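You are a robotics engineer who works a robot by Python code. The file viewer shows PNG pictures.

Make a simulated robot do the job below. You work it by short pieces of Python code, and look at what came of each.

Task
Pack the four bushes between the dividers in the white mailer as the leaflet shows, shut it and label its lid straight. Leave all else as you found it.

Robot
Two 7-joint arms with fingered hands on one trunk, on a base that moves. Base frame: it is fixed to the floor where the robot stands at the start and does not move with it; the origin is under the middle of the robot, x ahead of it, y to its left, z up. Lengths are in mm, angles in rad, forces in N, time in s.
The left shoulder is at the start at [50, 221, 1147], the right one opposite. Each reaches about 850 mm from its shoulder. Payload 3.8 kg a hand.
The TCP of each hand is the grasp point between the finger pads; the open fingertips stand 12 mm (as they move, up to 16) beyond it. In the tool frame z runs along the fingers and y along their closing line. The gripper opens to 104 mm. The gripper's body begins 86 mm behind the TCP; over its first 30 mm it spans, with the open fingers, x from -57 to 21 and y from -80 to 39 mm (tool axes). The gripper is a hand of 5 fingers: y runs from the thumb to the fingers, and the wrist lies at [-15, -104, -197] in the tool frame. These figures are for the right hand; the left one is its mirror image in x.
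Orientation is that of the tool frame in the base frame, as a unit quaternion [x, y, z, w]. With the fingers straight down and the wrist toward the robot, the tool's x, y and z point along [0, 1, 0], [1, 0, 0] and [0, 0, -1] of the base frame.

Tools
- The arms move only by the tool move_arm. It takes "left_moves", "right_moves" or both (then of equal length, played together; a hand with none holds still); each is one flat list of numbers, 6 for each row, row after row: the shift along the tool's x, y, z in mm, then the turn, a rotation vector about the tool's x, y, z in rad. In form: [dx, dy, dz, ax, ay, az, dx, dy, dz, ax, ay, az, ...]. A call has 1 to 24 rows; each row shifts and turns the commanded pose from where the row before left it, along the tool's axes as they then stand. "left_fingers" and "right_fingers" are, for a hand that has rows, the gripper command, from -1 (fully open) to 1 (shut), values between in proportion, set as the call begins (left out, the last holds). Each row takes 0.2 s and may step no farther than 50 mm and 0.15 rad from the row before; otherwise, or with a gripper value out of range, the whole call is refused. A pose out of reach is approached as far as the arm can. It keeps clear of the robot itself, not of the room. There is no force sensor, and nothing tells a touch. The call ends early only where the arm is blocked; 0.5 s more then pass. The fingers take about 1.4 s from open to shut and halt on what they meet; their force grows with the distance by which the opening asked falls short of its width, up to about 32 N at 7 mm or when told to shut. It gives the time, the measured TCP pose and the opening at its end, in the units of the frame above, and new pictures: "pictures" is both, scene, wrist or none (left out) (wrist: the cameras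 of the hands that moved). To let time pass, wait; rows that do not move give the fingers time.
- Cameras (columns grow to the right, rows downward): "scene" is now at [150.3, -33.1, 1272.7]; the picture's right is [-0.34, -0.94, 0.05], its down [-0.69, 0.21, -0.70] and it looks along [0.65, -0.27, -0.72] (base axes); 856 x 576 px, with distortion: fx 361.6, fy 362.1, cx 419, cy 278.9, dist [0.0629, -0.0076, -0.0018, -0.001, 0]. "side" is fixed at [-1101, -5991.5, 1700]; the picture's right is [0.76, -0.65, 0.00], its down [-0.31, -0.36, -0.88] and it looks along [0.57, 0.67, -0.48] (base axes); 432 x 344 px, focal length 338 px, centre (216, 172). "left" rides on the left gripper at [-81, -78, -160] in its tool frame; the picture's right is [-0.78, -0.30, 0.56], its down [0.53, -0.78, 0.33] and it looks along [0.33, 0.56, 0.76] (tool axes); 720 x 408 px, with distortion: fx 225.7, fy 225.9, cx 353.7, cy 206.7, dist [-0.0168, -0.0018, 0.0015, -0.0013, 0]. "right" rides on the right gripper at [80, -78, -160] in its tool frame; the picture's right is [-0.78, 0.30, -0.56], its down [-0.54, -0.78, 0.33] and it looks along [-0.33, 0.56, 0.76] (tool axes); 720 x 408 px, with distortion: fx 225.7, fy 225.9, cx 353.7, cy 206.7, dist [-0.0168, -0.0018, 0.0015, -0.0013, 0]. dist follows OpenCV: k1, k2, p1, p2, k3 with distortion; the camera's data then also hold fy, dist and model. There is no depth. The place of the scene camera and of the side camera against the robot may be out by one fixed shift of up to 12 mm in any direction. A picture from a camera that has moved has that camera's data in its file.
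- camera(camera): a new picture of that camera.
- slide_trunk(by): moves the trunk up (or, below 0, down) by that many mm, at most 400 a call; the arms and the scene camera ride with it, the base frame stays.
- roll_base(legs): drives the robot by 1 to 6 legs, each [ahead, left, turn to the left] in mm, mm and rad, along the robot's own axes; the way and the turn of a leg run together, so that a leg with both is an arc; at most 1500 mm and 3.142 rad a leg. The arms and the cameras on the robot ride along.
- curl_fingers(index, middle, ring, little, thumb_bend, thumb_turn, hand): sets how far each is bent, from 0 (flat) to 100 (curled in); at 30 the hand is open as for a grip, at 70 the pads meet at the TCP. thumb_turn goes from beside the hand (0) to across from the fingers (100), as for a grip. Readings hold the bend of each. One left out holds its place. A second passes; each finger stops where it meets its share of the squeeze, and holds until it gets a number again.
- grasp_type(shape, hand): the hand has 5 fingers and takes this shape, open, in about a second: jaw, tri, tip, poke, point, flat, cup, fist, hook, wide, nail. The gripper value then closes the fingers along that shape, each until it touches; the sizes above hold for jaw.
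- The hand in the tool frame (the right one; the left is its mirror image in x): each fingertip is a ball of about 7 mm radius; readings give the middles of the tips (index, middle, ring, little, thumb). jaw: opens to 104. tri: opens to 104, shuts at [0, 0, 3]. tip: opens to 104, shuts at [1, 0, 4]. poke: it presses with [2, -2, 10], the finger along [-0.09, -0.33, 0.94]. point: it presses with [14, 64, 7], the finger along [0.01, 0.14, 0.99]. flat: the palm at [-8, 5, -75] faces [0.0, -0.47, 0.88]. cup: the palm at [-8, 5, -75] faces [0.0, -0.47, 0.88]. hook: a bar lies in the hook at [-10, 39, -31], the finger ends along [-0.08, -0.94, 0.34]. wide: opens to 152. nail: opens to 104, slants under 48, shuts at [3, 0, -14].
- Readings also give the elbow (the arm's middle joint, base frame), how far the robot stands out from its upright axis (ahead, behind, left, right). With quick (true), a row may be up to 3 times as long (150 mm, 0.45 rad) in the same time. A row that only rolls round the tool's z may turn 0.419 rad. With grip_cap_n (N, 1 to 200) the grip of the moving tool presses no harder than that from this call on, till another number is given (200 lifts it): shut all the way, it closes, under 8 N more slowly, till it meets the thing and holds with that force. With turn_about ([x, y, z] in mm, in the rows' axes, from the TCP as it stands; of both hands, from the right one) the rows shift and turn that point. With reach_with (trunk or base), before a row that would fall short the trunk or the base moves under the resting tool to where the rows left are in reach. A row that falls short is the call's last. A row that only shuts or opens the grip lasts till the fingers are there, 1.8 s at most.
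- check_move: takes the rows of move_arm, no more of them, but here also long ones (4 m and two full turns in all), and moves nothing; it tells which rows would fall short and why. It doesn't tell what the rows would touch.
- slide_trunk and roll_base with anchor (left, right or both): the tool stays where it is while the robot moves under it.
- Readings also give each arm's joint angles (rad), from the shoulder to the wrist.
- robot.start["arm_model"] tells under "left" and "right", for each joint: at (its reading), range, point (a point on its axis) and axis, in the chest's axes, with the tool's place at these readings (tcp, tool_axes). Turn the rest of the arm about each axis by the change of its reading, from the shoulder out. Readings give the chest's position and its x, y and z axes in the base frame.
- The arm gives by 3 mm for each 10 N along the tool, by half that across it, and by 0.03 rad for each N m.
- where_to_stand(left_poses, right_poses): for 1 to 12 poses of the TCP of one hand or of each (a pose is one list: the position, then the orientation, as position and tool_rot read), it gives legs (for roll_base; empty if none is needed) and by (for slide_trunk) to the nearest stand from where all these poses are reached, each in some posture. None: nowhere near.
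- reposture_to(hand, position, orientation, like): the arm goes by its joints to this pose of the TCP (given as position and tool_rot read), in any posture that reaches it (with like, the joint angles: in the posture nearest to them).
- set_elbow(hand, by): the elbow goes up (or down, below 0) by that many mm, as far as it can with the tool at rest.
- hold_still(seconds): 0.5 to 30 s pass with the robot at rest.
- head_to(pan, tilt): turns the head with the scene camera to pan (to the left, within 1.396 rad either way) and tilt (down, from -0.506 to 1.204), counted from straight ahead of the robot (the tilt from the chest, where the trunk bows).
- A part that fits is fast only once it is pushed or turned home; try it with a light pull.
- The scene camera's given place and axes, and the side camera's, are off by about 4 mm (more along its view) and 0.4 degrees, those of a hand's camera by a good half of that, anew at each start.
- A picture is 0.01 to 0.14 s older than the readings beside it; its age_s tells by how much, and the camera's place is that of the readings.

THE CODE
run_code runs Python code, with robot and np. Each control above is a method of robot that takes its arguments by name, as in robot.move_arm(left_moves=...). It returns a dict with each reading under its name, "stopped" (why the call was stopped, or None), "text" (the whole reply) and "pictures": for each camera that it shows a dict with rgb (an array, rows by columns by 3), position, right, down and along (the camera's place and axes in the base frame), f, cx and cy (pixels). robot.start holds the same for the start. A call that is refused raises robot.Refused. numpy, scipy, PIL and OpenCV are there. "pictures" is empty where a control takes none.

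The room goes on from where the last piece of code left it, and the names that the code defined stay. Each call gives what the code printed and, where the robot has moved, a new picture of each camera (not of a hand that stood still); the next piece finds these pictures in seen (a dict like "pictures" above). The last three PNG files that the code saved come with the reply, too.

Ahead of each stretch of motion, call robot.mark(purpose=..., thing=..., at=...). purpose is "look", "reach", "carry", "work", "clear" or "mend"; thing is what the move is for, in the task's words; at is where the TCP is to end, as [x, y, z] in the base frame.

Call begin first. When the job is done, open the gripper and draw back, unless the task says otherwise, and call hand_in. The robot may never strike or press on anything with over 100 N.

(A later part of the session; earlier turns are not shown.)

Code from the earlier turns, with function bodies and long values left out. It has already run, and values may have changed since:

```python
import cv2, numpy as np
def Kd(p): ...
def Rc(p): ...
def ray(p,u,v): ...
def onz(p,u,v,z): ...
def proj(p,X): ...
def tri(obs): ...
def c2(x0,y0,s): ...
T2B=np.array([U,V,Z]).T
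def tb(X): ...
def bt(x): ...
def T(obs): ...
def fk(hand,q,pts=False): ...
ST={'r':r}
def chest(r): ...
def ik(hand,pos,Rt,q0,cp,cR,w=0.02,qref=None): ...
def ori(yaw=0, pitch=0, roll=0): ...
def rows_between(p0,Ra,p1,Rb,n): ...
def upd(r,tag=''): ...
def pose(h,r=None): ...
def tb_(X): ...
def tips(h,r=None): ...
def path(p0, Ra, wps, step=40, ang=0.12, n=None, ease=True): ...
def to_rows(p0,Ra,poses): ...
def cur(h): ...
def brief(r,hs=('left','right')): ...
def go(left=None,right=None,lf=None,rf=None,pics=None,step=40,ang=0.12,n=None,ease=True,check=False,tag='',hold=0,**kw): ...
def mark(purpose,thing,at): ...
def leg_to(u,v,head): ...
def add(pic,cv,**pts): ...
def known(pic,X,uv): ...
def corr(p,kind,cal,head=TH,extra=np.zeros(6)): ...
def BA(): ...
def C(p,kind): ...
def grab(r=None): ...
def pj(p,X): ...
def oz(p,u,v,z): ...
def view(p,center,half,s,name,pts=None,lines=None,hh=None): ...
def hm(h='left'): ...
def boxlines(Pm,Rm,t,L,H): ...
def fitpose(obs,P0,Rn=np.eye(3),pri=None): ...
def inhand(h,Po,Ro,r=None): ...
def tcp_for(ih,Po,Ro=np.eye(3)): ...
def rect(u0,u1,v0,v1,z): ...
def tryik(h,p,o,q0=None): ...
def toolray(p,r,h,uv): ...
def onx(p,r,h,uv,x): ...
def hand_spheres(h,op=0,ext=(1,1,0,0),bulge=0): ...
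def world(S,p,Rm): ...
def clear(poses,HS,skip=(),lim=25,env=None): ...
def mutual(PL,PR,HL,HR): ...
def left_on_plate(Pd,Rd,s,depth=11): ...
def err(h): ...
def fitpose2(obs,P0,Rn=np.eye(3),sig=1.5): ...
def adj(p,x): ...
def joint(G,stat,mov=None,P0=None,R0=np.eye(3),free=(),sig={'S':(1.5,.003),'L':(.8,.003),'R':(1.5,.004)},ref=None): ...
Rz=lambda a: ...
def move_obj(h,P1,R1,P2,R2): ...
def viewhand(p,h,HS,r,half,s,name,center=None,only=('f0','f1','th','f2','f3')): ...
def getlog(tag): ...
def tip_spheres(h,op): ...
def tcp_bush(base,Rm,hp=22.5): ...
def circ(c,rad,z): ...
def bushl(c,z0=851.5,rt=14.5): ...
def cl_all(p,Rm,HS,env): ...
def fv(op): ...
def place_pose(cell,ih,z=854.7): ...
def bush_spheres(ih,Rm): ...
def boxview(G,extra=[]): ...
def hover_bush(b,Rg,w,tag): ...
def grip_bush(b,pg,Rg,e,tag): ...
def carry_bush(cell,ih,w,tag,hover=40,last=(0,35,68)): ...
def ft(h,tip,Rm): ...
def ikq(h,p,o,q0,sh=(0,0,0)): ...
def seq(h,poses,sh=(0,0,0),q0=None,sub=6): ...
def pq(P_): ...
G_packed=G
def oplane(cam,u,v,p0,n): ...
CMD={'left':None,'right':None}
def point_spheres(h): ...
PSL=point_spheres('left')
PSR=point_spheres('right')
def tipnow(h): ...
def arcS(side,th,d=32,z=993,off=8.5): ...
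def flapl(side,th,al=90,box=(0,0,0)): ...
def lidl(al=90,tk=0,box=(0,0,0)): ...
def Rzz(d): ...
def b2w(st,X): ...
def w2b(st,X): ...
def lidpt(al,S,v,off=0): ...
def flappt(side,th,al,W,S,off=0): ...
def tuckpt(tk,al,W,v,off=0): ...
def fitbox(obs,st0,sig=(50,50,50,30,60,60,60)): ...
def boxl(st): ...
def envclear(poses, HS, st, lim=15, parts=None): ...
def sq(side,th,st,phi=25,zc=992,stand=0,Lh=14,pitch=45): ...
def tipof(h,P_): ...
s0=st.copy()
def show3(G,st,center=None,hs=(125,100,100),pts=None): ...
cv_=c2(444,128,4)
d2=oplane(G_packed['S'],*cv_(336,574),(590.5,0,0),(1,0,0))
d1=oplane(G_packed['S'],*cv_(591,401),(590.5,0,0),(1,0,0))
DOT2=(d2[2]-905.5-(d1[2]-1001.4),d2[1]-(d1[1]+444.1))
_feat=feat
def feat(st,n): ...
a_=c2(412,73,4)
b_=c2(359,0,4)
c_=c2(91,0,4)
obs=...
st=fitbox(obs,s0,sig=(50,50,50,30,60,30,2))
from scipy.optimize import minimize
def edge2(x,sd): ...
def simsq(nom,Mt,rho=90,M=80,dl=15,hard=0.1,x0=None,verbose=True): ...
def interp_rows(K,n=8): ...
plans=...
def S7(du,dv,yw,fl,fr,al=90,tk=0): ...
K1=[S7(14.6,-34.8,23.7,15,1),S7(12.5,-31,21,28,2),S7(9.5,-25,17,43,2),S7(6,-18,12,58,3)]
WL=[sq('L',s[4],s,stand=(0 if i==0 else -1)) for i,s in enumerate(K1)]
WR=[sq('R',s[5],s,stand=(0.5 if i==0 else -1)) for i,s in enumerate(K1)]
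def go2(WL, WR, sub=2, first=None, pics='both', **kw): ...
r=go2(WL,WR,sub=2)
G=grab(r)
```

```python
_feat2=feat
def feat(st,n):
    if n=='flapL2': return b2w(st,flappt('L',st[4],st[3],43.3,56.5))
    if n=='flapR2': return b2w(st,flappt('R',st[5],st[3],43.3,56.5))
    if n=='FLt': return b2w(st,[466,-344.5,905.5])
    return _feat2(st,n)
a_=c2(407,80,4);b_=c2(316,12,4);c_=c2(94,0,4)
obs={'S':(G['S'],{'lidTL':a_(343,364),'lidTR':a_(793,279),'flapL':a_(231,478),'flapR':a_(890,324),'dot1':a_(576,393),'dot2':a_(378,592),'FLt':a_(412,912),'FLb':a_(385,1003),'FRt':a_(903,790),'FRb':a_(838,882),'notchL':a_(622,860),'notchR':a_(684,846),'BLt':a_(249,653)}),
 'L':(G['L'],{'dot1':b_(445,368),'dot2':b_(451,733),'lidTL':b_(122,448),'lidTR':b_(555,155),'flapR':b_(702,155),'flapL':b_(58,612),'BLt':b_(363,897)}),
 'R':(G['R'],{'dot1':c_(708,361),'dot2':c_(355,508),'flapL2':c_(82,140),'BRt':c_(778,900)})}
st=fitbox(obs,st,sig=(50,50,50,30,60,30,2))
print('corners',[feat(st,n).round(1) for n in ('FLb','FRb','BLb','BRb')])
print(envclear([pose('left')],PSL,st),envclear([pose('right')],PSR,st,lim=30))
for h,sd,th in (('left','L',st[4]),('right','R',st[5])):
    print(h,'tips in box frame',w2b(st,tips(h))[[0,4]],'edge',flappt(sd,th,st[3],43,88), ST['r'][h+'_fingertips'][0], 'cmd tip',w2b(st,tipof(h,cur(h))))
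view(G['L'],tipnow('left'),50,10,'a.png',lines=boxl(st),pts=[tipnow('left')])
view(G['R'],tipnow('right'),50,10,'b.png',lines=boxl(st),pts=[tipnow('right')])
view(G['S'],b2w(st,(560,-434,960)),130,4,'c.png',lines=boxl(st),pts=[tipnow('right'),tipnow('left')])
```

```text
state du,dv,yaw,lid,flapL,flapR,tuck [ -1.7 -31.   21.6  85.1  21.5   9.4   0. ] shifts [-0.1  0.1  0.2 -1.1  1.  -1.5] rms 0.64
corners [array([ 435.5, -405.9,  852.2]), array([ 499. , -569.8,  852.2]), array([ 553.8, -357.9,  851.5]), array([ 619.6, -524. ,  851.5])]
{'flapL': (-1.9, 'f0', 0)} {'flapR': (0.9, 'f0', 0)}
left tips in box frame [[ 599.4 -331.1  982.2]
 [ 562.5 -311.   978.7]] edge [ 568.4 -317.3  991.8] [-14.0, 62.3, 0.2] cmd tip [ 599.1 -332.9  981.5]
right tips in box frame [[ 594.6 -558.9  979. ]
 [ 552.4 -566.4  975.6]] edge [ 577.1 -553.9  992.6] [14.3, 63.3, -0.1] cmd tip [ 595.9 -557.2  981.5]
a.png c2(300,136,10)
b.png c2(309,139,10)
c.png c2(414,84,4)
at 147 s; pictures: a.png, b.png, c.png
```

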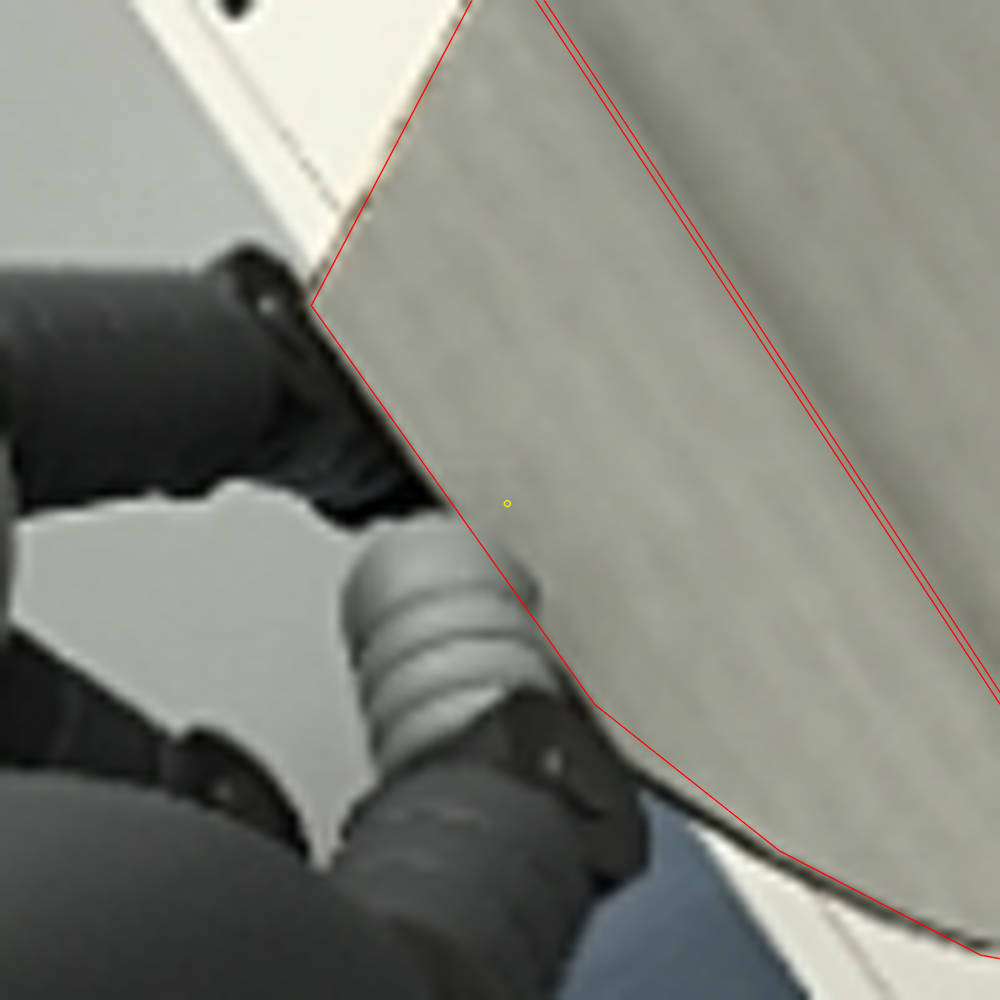

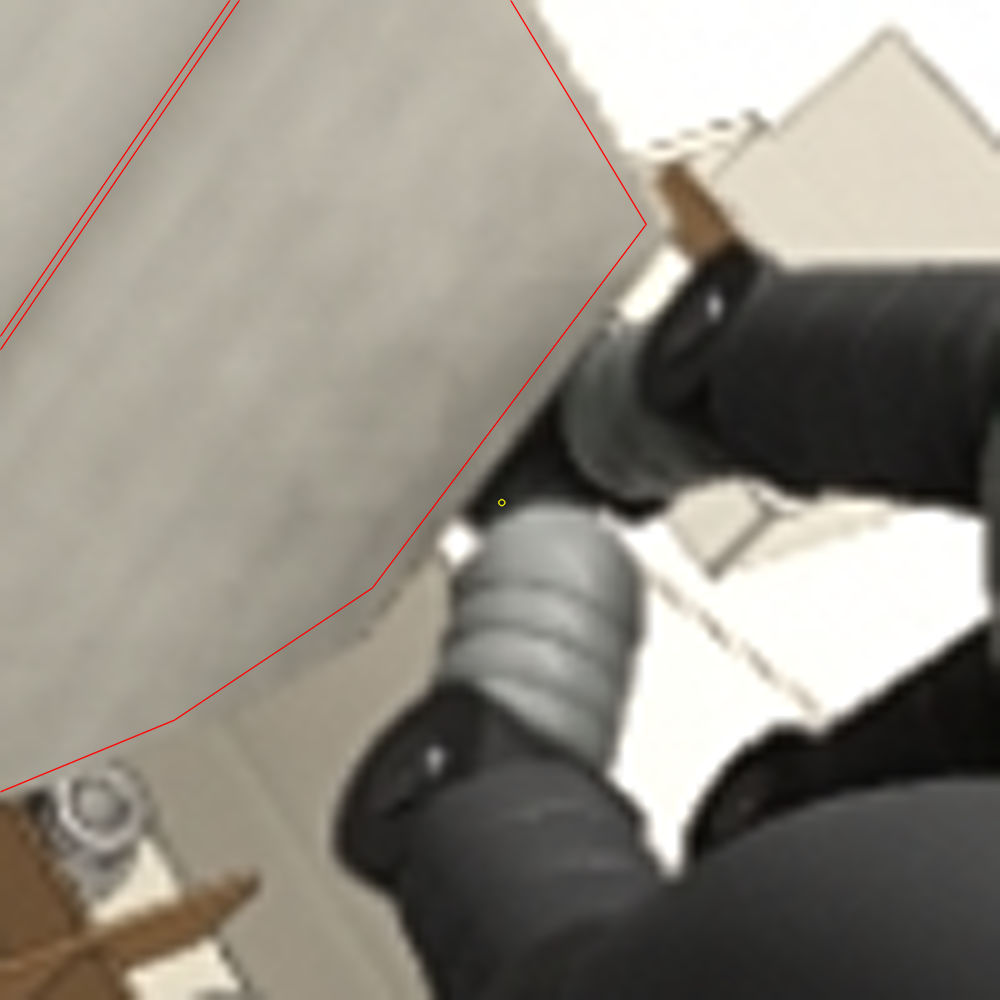

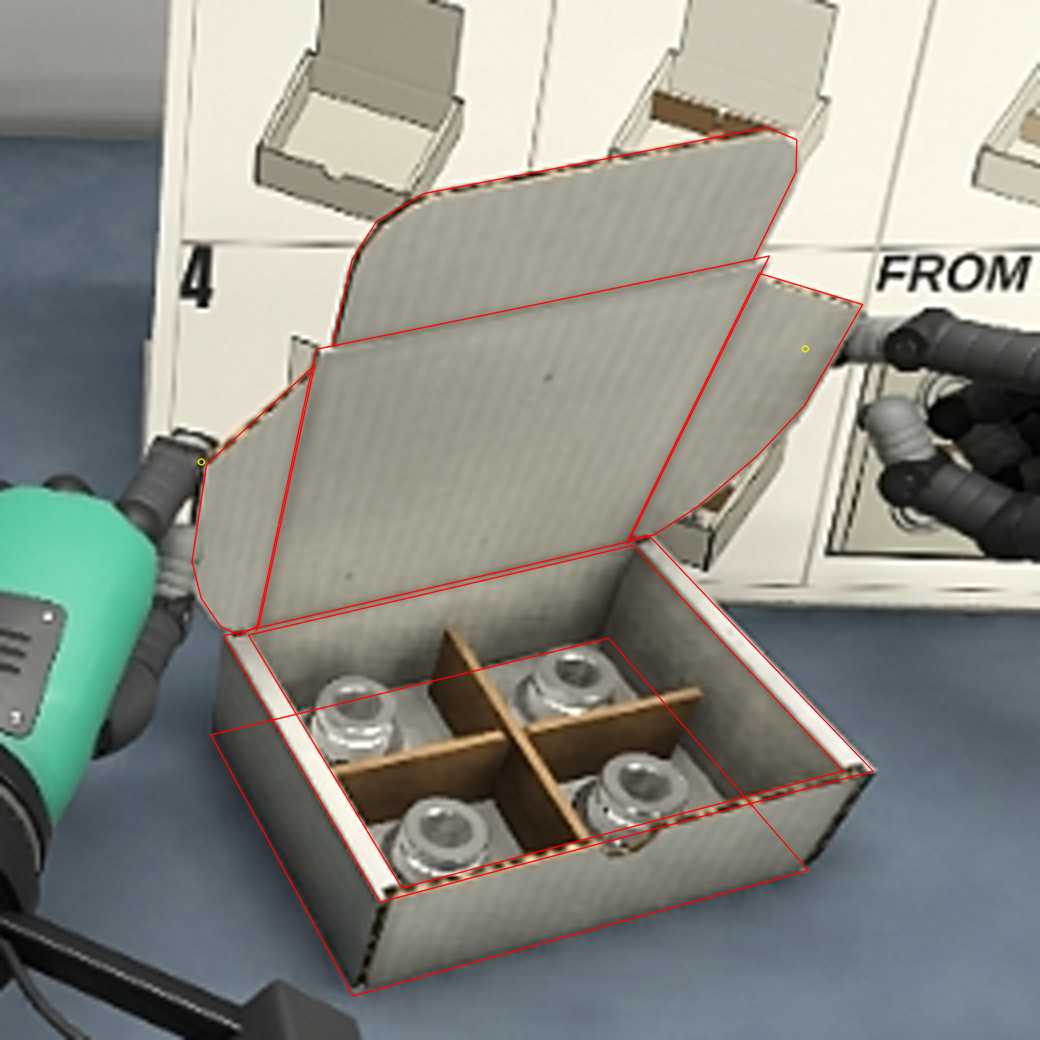

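```python
def sq2(s,phi=(6,6),stand=(0,0),Lh=(12,12),S=86.5,dL=None,dR=None,pitch=(45,45),abs_phi=(None,None)):
    al=s[3];C_={}
    for sd,th,d in (('L',s[4],dL),('R',s[5],dR)): C_[sd]=flappt(sd,th,al,43 if d is None else d,S)
    dv_=C_['L']-C_['R'];lam=np.degrees(np.arctan2(-dv_[0],dv_[1]));out=[]
    for i,(sd,h,sg,th,d) in enumerate((('L','left',1,s[4],dL),('R','right',-1,s[5],dR))):
        ph=phi[i]-sg*lam if abs_phi[i] is None else abs_phi[i];f=np.radians(ph)
        if d is None and th<90-ph:
            p=C_[sd]+(8.5+stand[i])*np.array([np.sin(f),sg*np.cos(f),0])+Lh[i]*np.array([np.cos(f),-sg*np.sin(f),0])-[0,0,0.75*Lh[i]]
        else:
            p=flappt(sd,th,al,43-Lh[i] if d is None else d,S,8.5+stand[i])-[0,0,0.75*Lh[i]]
        out.append(ft(h,b2w(s,p),ori(s[2]-sg*ph,pitch[i])))
    return out
s2=S7(-1.7,-31,21.6,15.4,1.6,al=91.5)
A_,B_=sq2(s2,stand=(3,2.5))
print(w2b(s2,tipof('left',A_)),w2b(s2,tipof('right',B_)),envclear([A_],PSL,s2),envclear([B_],PSR,s2),mutual([A_],[B_],PSL,PSR))
K2=[s2,S7(-3,-29,19.5,28,4),S7(-6,-25,15,45,5),S7(-9,-20,10.5,62,5),S7(-12,-14,6,80,5),S7(-15,-8,2,96,5),S7(-15,-6,0,110,5)]
for s in K2:
    a,b=sq2(s);print(tipof('left',a),tipof('right',b),envclear([a],PSL,s),envclear([b],PSR,s),mutual([a],[b],PSL,PSR))
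go2([A_]+[sq2(s)[0] for s in K2],[B_]+[sq2(s)[1] for s in K2],sub=[5]+[2]*7,check=True);
```

```text
[ 595.2 -305.1  983.3] [ 606.3 -563.6  983. ] {'flapL': (2.8, 'f0', 0)} {'flapR': (2.5, 'f0', 0)} (99.1, 'cam', 'cam', 0)
[ 542.4 -323.4  983.3] [ 645.6 -554.7  983. ] {'flapL': (-0.2, 'f0', 0)} {'flapR': (0.0, 'f0', 0)} (93.6, 'cam', 'cam', 0)
[ 536.7 -328.8  983. ] [ 637.1 -557.8  983. ] {'flapL': (-0.3, 'f0', 0)} {'flapR': (0.0, 'f0', 0)} (90.4, 'cam', 'cam', 0)
[ 535.8 -335.6  983. ] [ 625.7 -561.8  983. ] {'flapL': (-0.3, 'f0', 0)} {'flapR': (0.0, 'f0', 0)} (83.7, 'cam', 'cam', 0)
[ 536.4 -343.1  983. ] [ 614.4 -564.   983. ] {'flapL': (-0.4, 'f0', 0)} {'flapR': (0.0, 'f0', 0)} (74.6, 'cam', 'cam', 0)
[ 538.7 -351.5  983. ] [ 602.6 -564.7  983. ] {'flapL': (-0.6, 'f0', 0)} {'flapR': (0.0, 'f0', 0)} (62.9, 'cam', 'cam', 0)
[ 542.1 -359.   983. ] [ 591.3 -564.2  983. ] {'flapL': (-0.6, 'f0', 0)} {'flapR': (0.0, 'f0', 0)} (51.3, 'cam', 'cam', 0)
[ 544.7 -365.9  983. ] [ 586.9 -564.9  983. ] {'flapL': (0.2, 'tip', 0)} {'flapR': (0.0, 'f0', 0)} (43.7, 'cam', 'cam', 0)
every row is in reach
left fingertips at the last pose, as now bent (base frame): [[625.0, -202.0, 984.0], [532.0, -212.0, 974.0], [521.0, -200.0, 977.0], [514.0, -190.0, 979.0], [587.0, -221.0, 980.0]]
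right fingertips at the last pose, as now bent (base frame): [[718.0, -382.0, 981.0], [656.0, -451.0, 972.0], [659.0, -467.0, 974.0], [664.0, -479.0, 977.0], [681.0, -402.0, 978.0]]
at 147 s; pictures: scene, side
```

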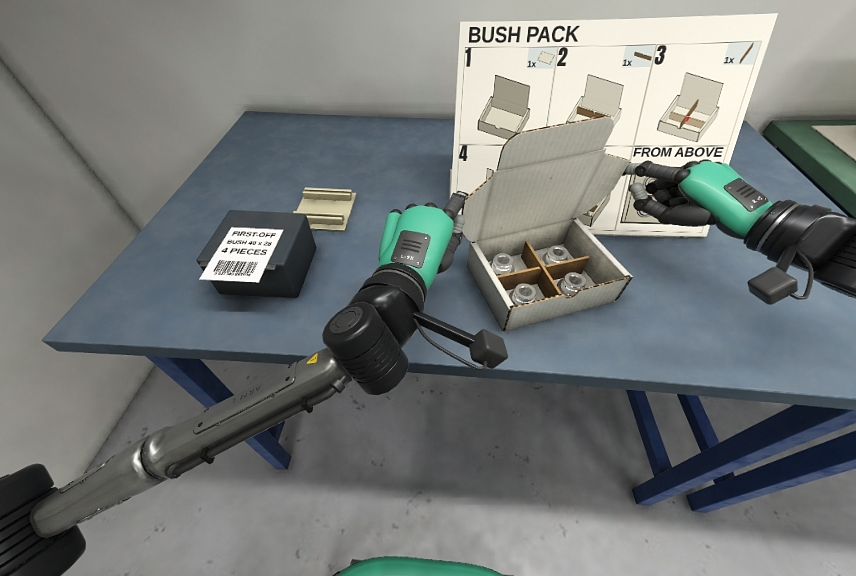

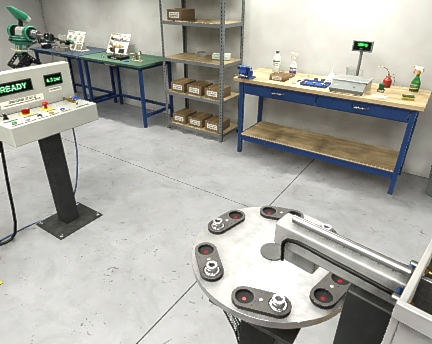

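```python
mark('mend','side flaps of the lid',A_[0])
r=go2([A_],[B_],sub=5)
G=grab(r);print(tipnow('left'),tipnow('right'))
show3(G,s2,hs=(130,130,130))
```

```text
left t 149.0 [ 494.7 -322.1  939. ] gap 96.1 bend [29.0, 100.0, 100.0, 100.0, 99.0, 87.0] elbow [166. -93. 881.] q [ 0.5  0.1 -1.   2.  -1.  -1.6  1.1]  err [-0.  -0.8  0.1] 0.004
right t 149.0 [ 612.5 -592.1  936.7] gap 0.0 bend [29.0, 100.0, 100.0, 100.0, 99.0, 87.0] elbow [ 140. -821. 1092.] q [ 1.1  1.3 -1.2  1.7  0.7  0.1  0.6]  err [-1.8 -0.2 -0.1] 0.006
[ 540.9 -321.8  982.2] [ 644.  -557.1  981.4]
a.png c2(414,84,4)
b.png c2(376,0,4)
c.png c2(73,0,4)
at 149 s; pictures: scene, right, left, side, a.png, b.png, c.png
```

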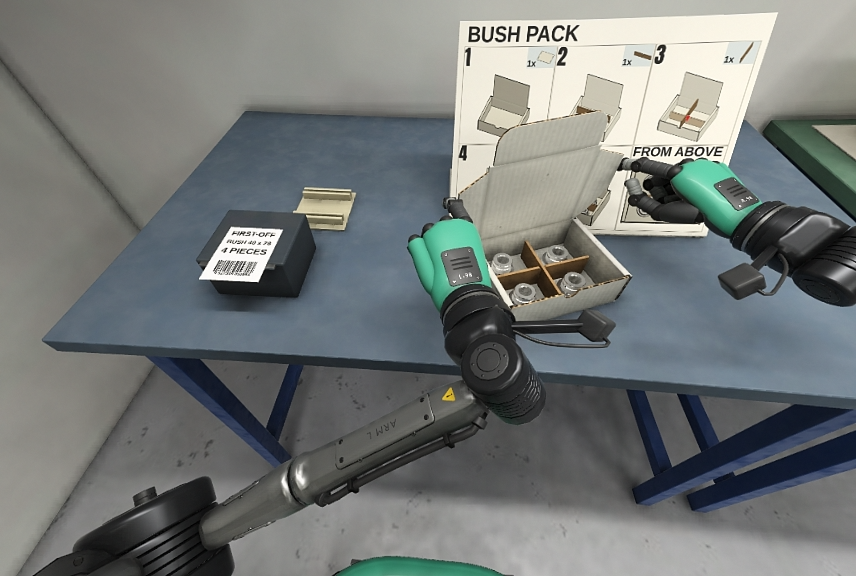

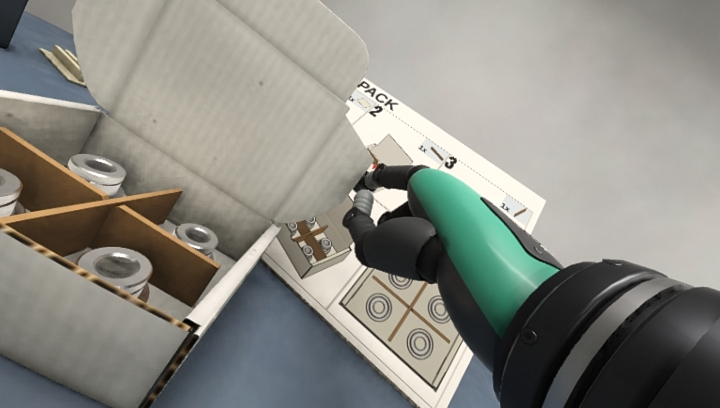

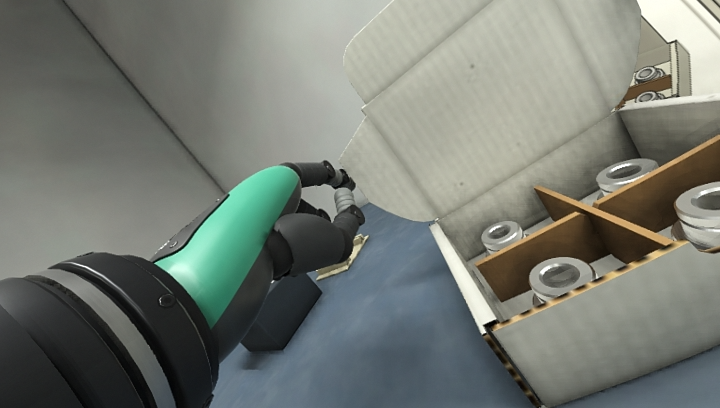

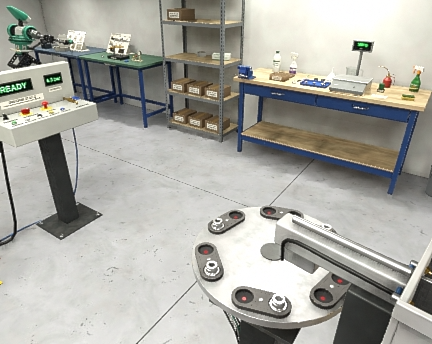

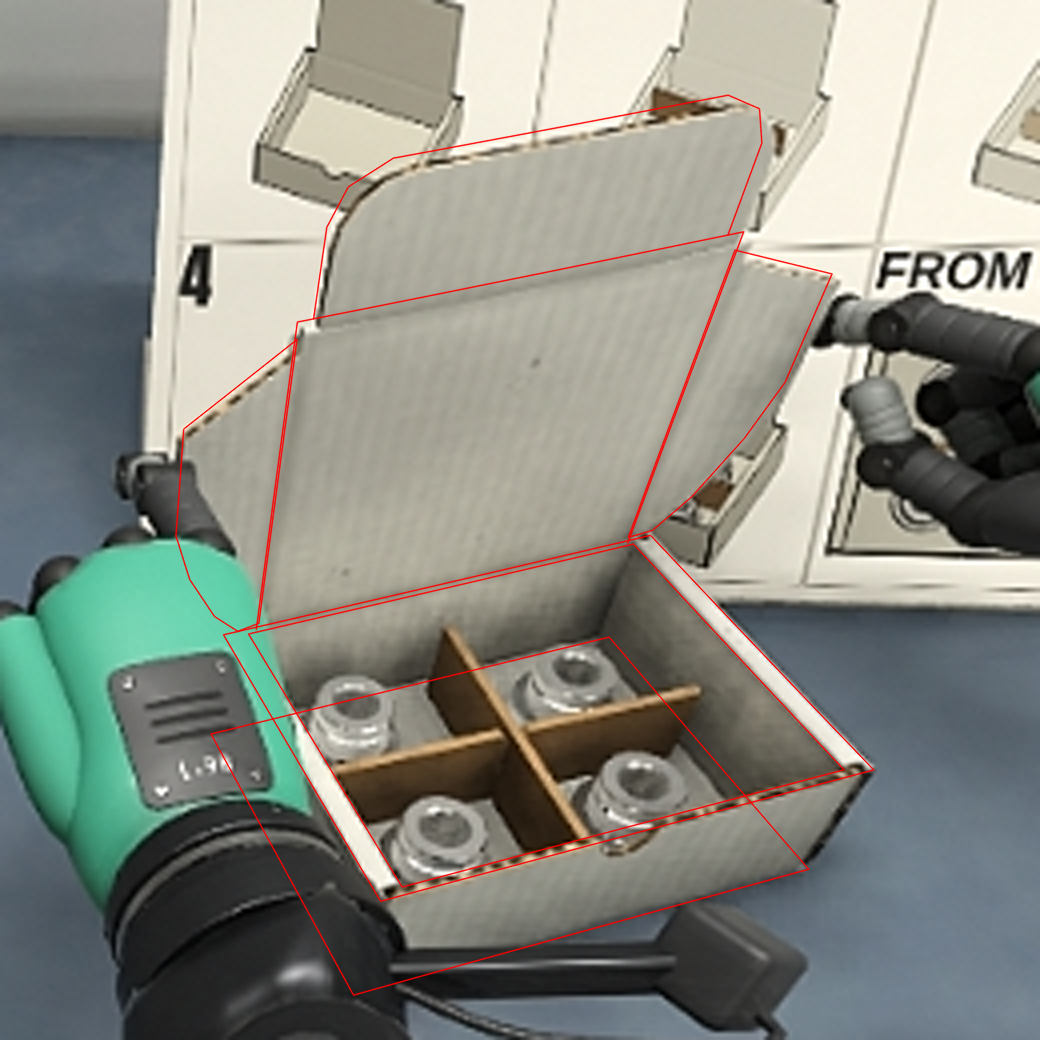

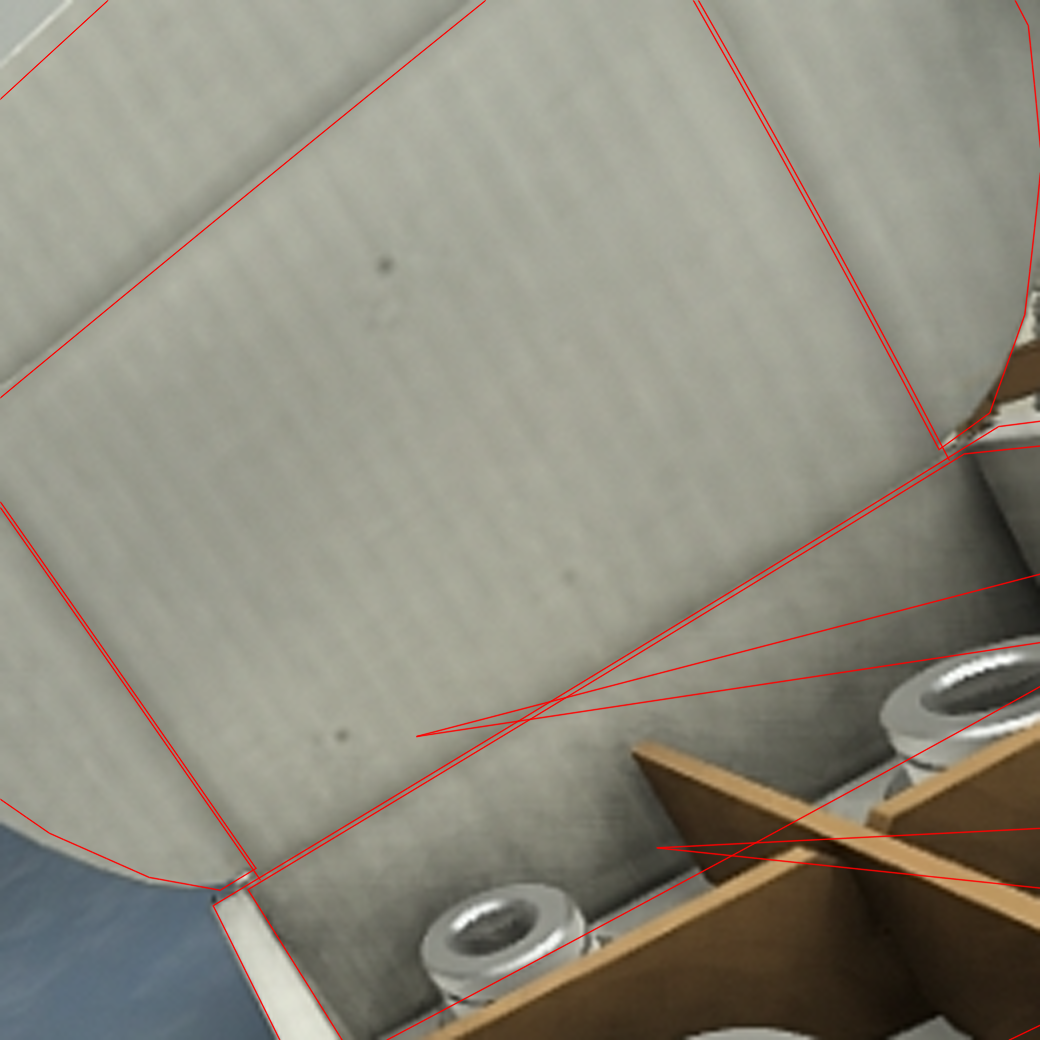

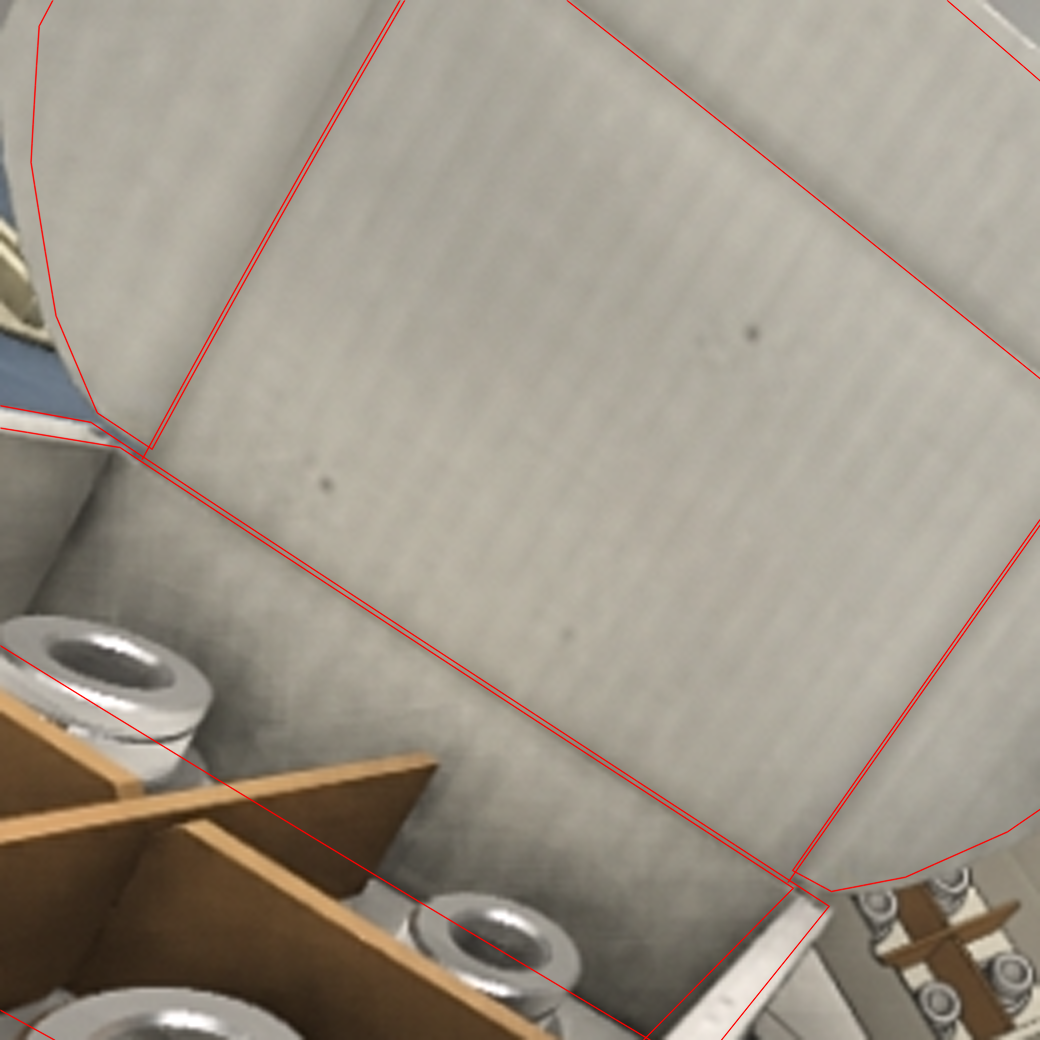

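```python
K2=[S7(-1.7,-31,21.6,15,1,al=89.7),S7(-3,-29,19.5,28,4,al=89.5),S7(-6,-25,15,45,5,al=89.5),S7(-9,-20,10.5,62,5,al=89.5)]
W=[sq2(s,stand=((0.5,0.5) if i==0 else (-1.5,-1.5))) for i,s in enumerate(K2)]
mark('work','left side flap of the lid',W[-1][0][0])
r=go2([w[0] for w in W],[w[1] for w in W],sub=[1,2,2,2])
G=grab(r);print(tipnow('left'),tipnow('right'))
def show3(G,st,center=None,hs=(130,170,170),pts=None,lines=True):
    c=b2w(st,center if center is not None else (560,-434,960));Ls=boxl(st)
    for k,nm_,h_ in zip('SLR','abc',hs):
        cam=G[k];pos=tb(np.array(cam['position']));al_=T2B.T@np.array(cam['along'])
        L2=[]
        for L_ in Ls:
            for i in range(len(L_)-1):
                D=np.linspace(L_[i],L_[i+1],6);v=D-pos;ok=(v@al_)/np.linalg.norm(v,axis=1)>0.42
                for j in range(5):
                    if ok[j] and ok[j+1]: L2.append(D[j:j+2])
        view(cam,c,h_,int(round(520/h_)),nm_+'.png',pts=pts,lines=L2 if lines else None)
show3(G,K2[-1])
```

```text
left t 151.0 [ 488.9 -340.   938.1] gap 96.1 bend [29.0, 100.0, 100.0, 100.0, 99.0, 87.0] elbow [174. -90. 883.] q [ 0.5  0.2 -1.1  2.  -0.9 -1.6  1.1]  err [-0.4  1.6 -0.2] 0.015
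right t 151.0 [ 578.  -598.1  935.9] gap 96.1 bend [30.0, 100.0, 100.0, 100.0, 99.0, 87.0] elbow [  88. -822. 1038.] q [ 0.3  1.2 -0.3  1.9  0.9 -0.1  0.3]  err [ 0.3 -3.  -0.9] 0.008
[ 534.2 -341.3  982. ] [ 612.6 -568.1  979.8]
a.png c2(411,86,4)
b.png c2(298,0,3)
c.png c2(41,0,3)
at 151 s; pictures: scene, right, left, side, a.png, b.png, c.png
```

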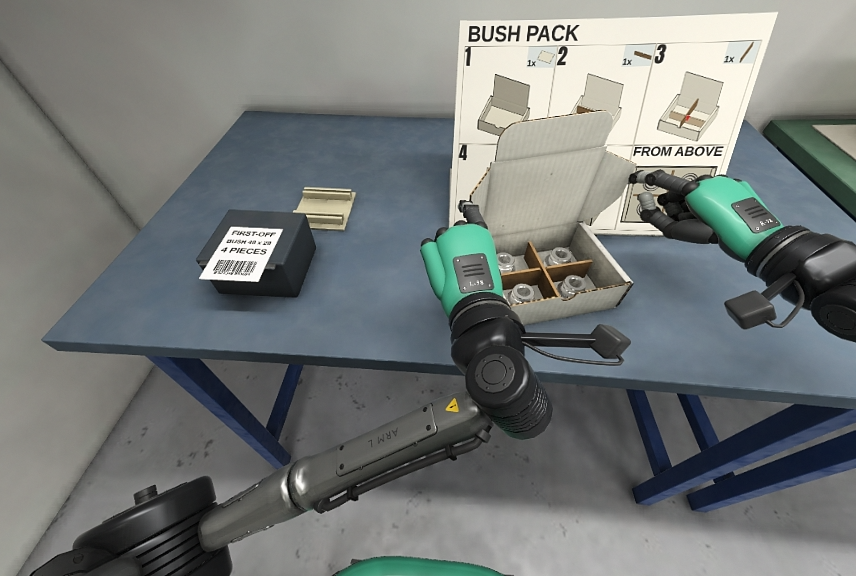

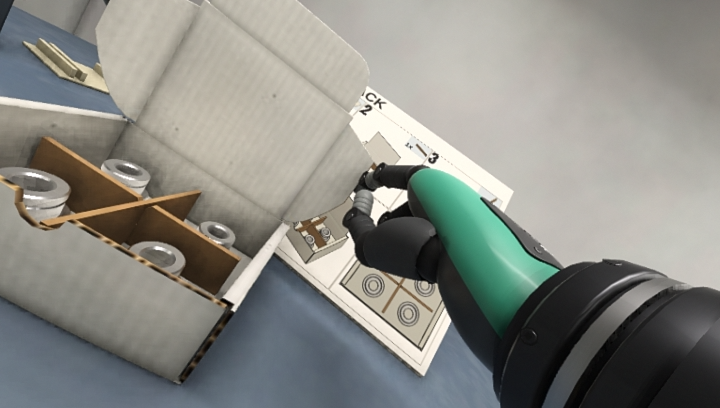

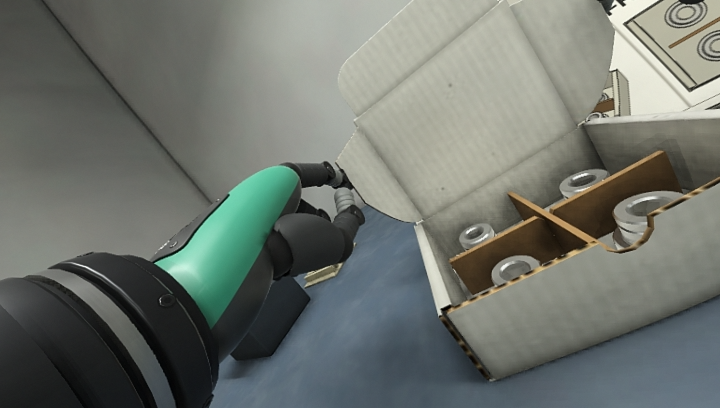

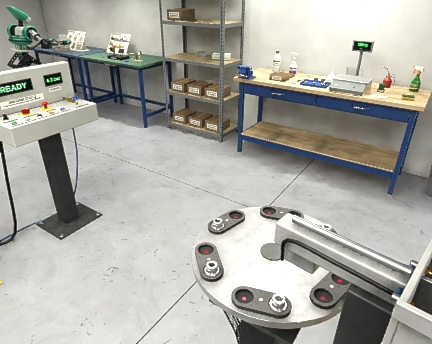

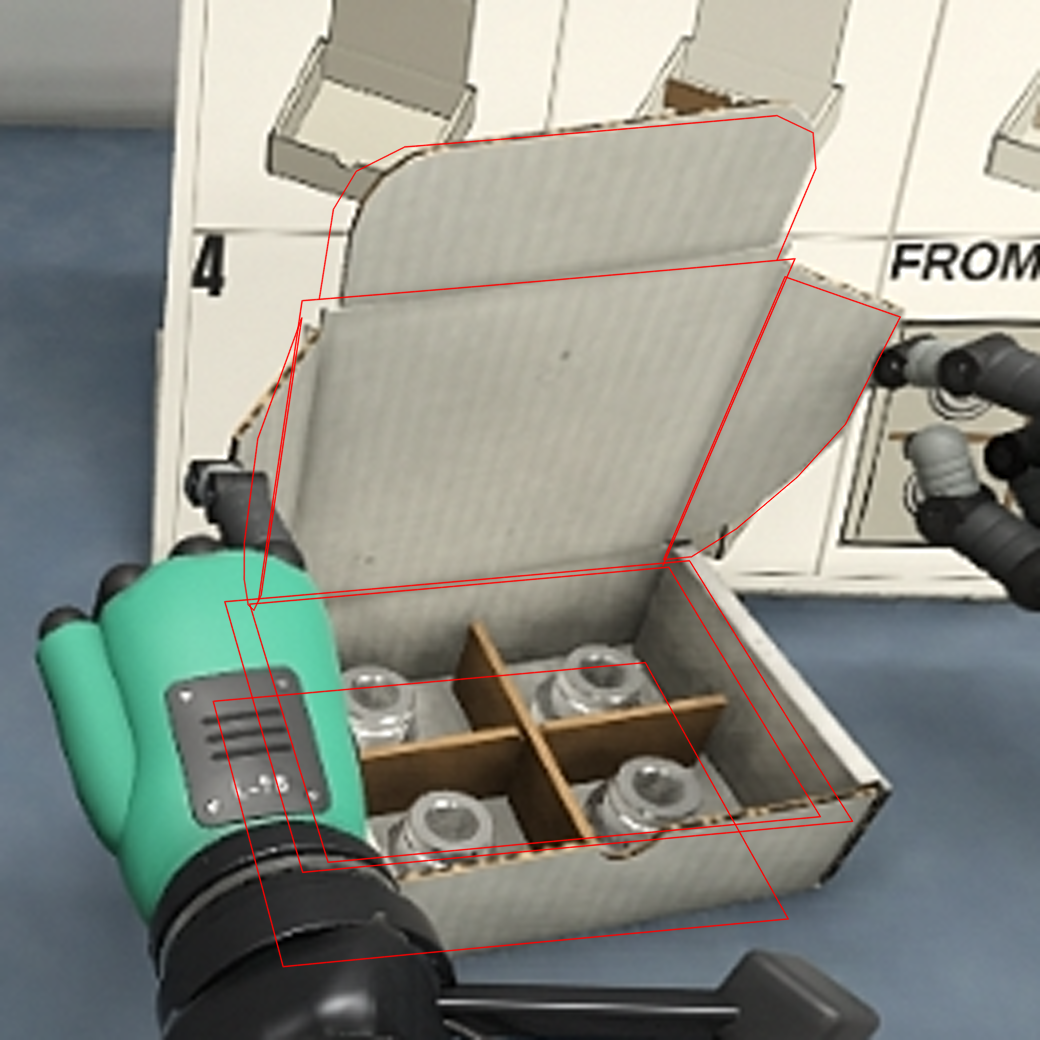

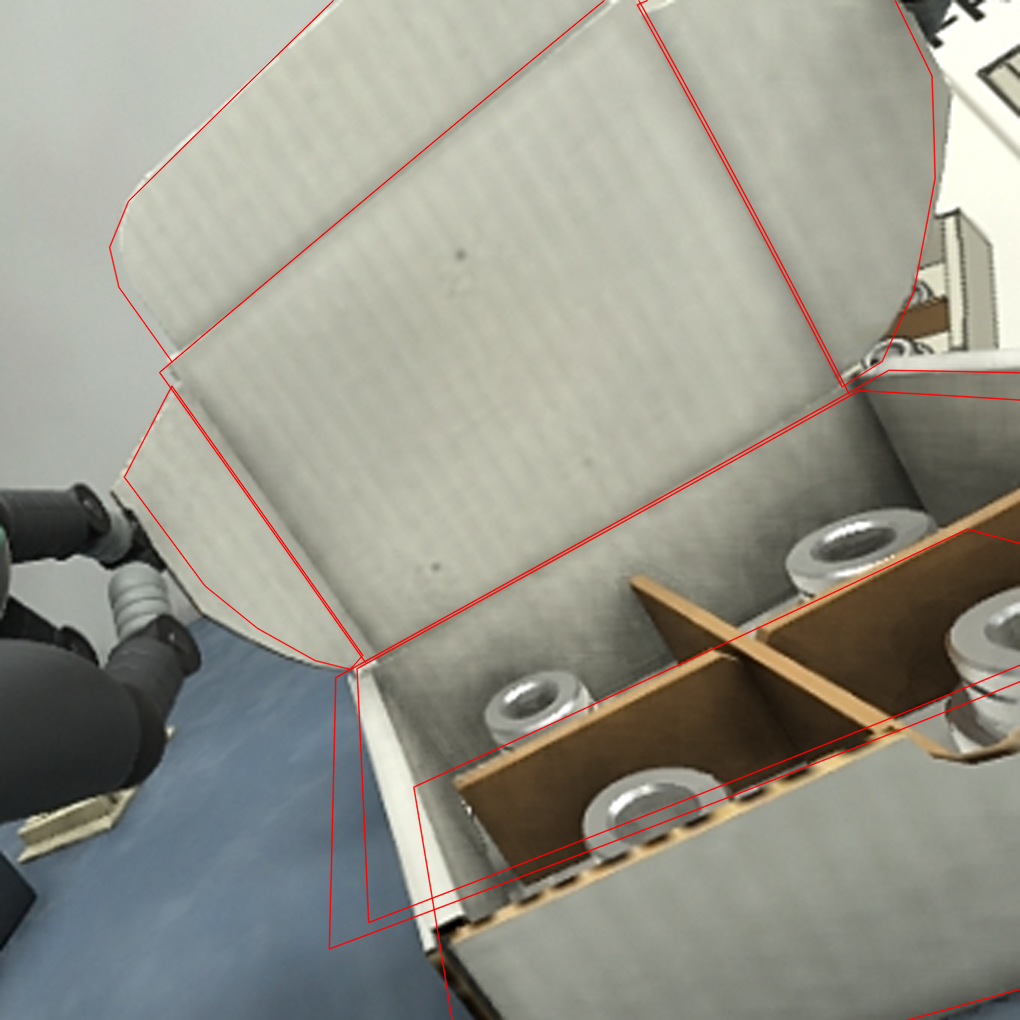

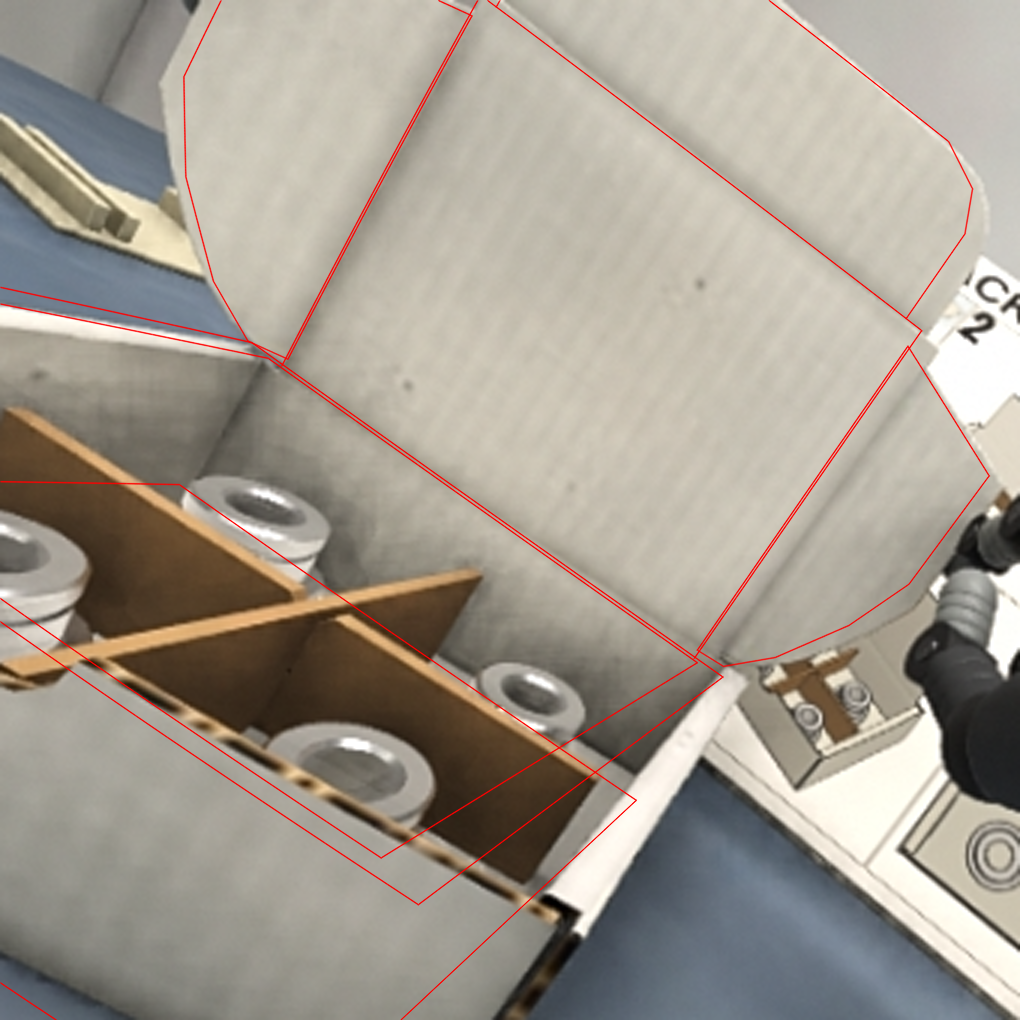

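```python
a_=c2(411,86,4);b_=c2(298,0,3);c_=c2(41,0,3)
obs={'S':(G['S'],{'lidTL':a_(322,311),'lidTR':a_(793,247),'flapL':a_(233,443),'flapR':a_(903,313),'dot1':a_(565,354),'dot2':a_(367,559),'FRt':a_(891,788),'FRb':a_(822,885),'notchL':a_(603,848),'notchR':a_(668,835)}),
 'L':(G['L'],{'dot1':b_(460,255),'dot2':b_(436,567),'lidTL':b_(166,366),'flapL':b_(112,490),'flapL2':b_(204,613),'BLt':b_(348,678),'FLt':b_(428,953),'flapR2':b_(951,95),'notchL':b_(905,730)}),
 'R':(G['R'],{'dot1':c_(700,284),'dot2':c_(407,385),'flapL2':c_(160,80),'BRt':c_(745,680),'lidTR':c_(938,352),'flapR2':c_(912,612),'FRt':c_(580,935)})}
st=fitbox(obs,K2[-1],sig=(50,50,50,30,60,30,2))
def rep(st):
    print(envclear([pose('left')],PSL,st),envclear([pose('right')],PSR,st,lim=30))
    for h,sd,th in (('left','L',st[4]),('right','R',st[5])):
        print(h,'tip in box frame',w2b(st,tips(h))[0],'edge',flappt(sd,th,st[3],43,86.5), ST['r'][h+'_fingertips'][0], 'cmd tip',w2b(st,tipof(h,cur(h))))
rep(st)
view(G['L'],tipnow('left'),50,10,'a.png',lines=boxl(st)[:4],pts=[tipnow('left')])
view(G['R'],tipnow('right'),50,10,'b.png',lines=boxl(st)[:4],pts=[tipnow('right')])
view(G['S'],b2w(st,(560,-434,960)),130,4,'c.png',lines=boxl(st),pts=[tipnow('right'),tipnow('left')])
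```

```text
state du,dv,yaw,lid,flapL,flapR,tuck [ -6.4 -32.8  17.6  90.7  38.1  23.7   0. ] shifts [-0.7  0.2 -0.2  1.5  1.6  0.9] rms 0.85
{'flapL': (-3.6, 'f0', 0)} {'flapR': (-1.0, 'f0', 0)}
left tip in box frame [ 577.9 -318.1  982. ] edge [ 566.2 -323.5  992.3] [-12.7, 61.8, 0.0] cmd tip [ 578.6 -321.8  982.7]
right tip in box frame [ 584.1 -558.   979.8] edge [ 575.5 -550.9  992.2] [12.7, 62.1, 0.0] cmd tip [ 586.2 -553.   983. ]
a.png c2(299,136,10)
b.png c2(309,138,10)
c.png c2(418,86,4)
at 151 s; pictures: a.png, b.png, c.png
```

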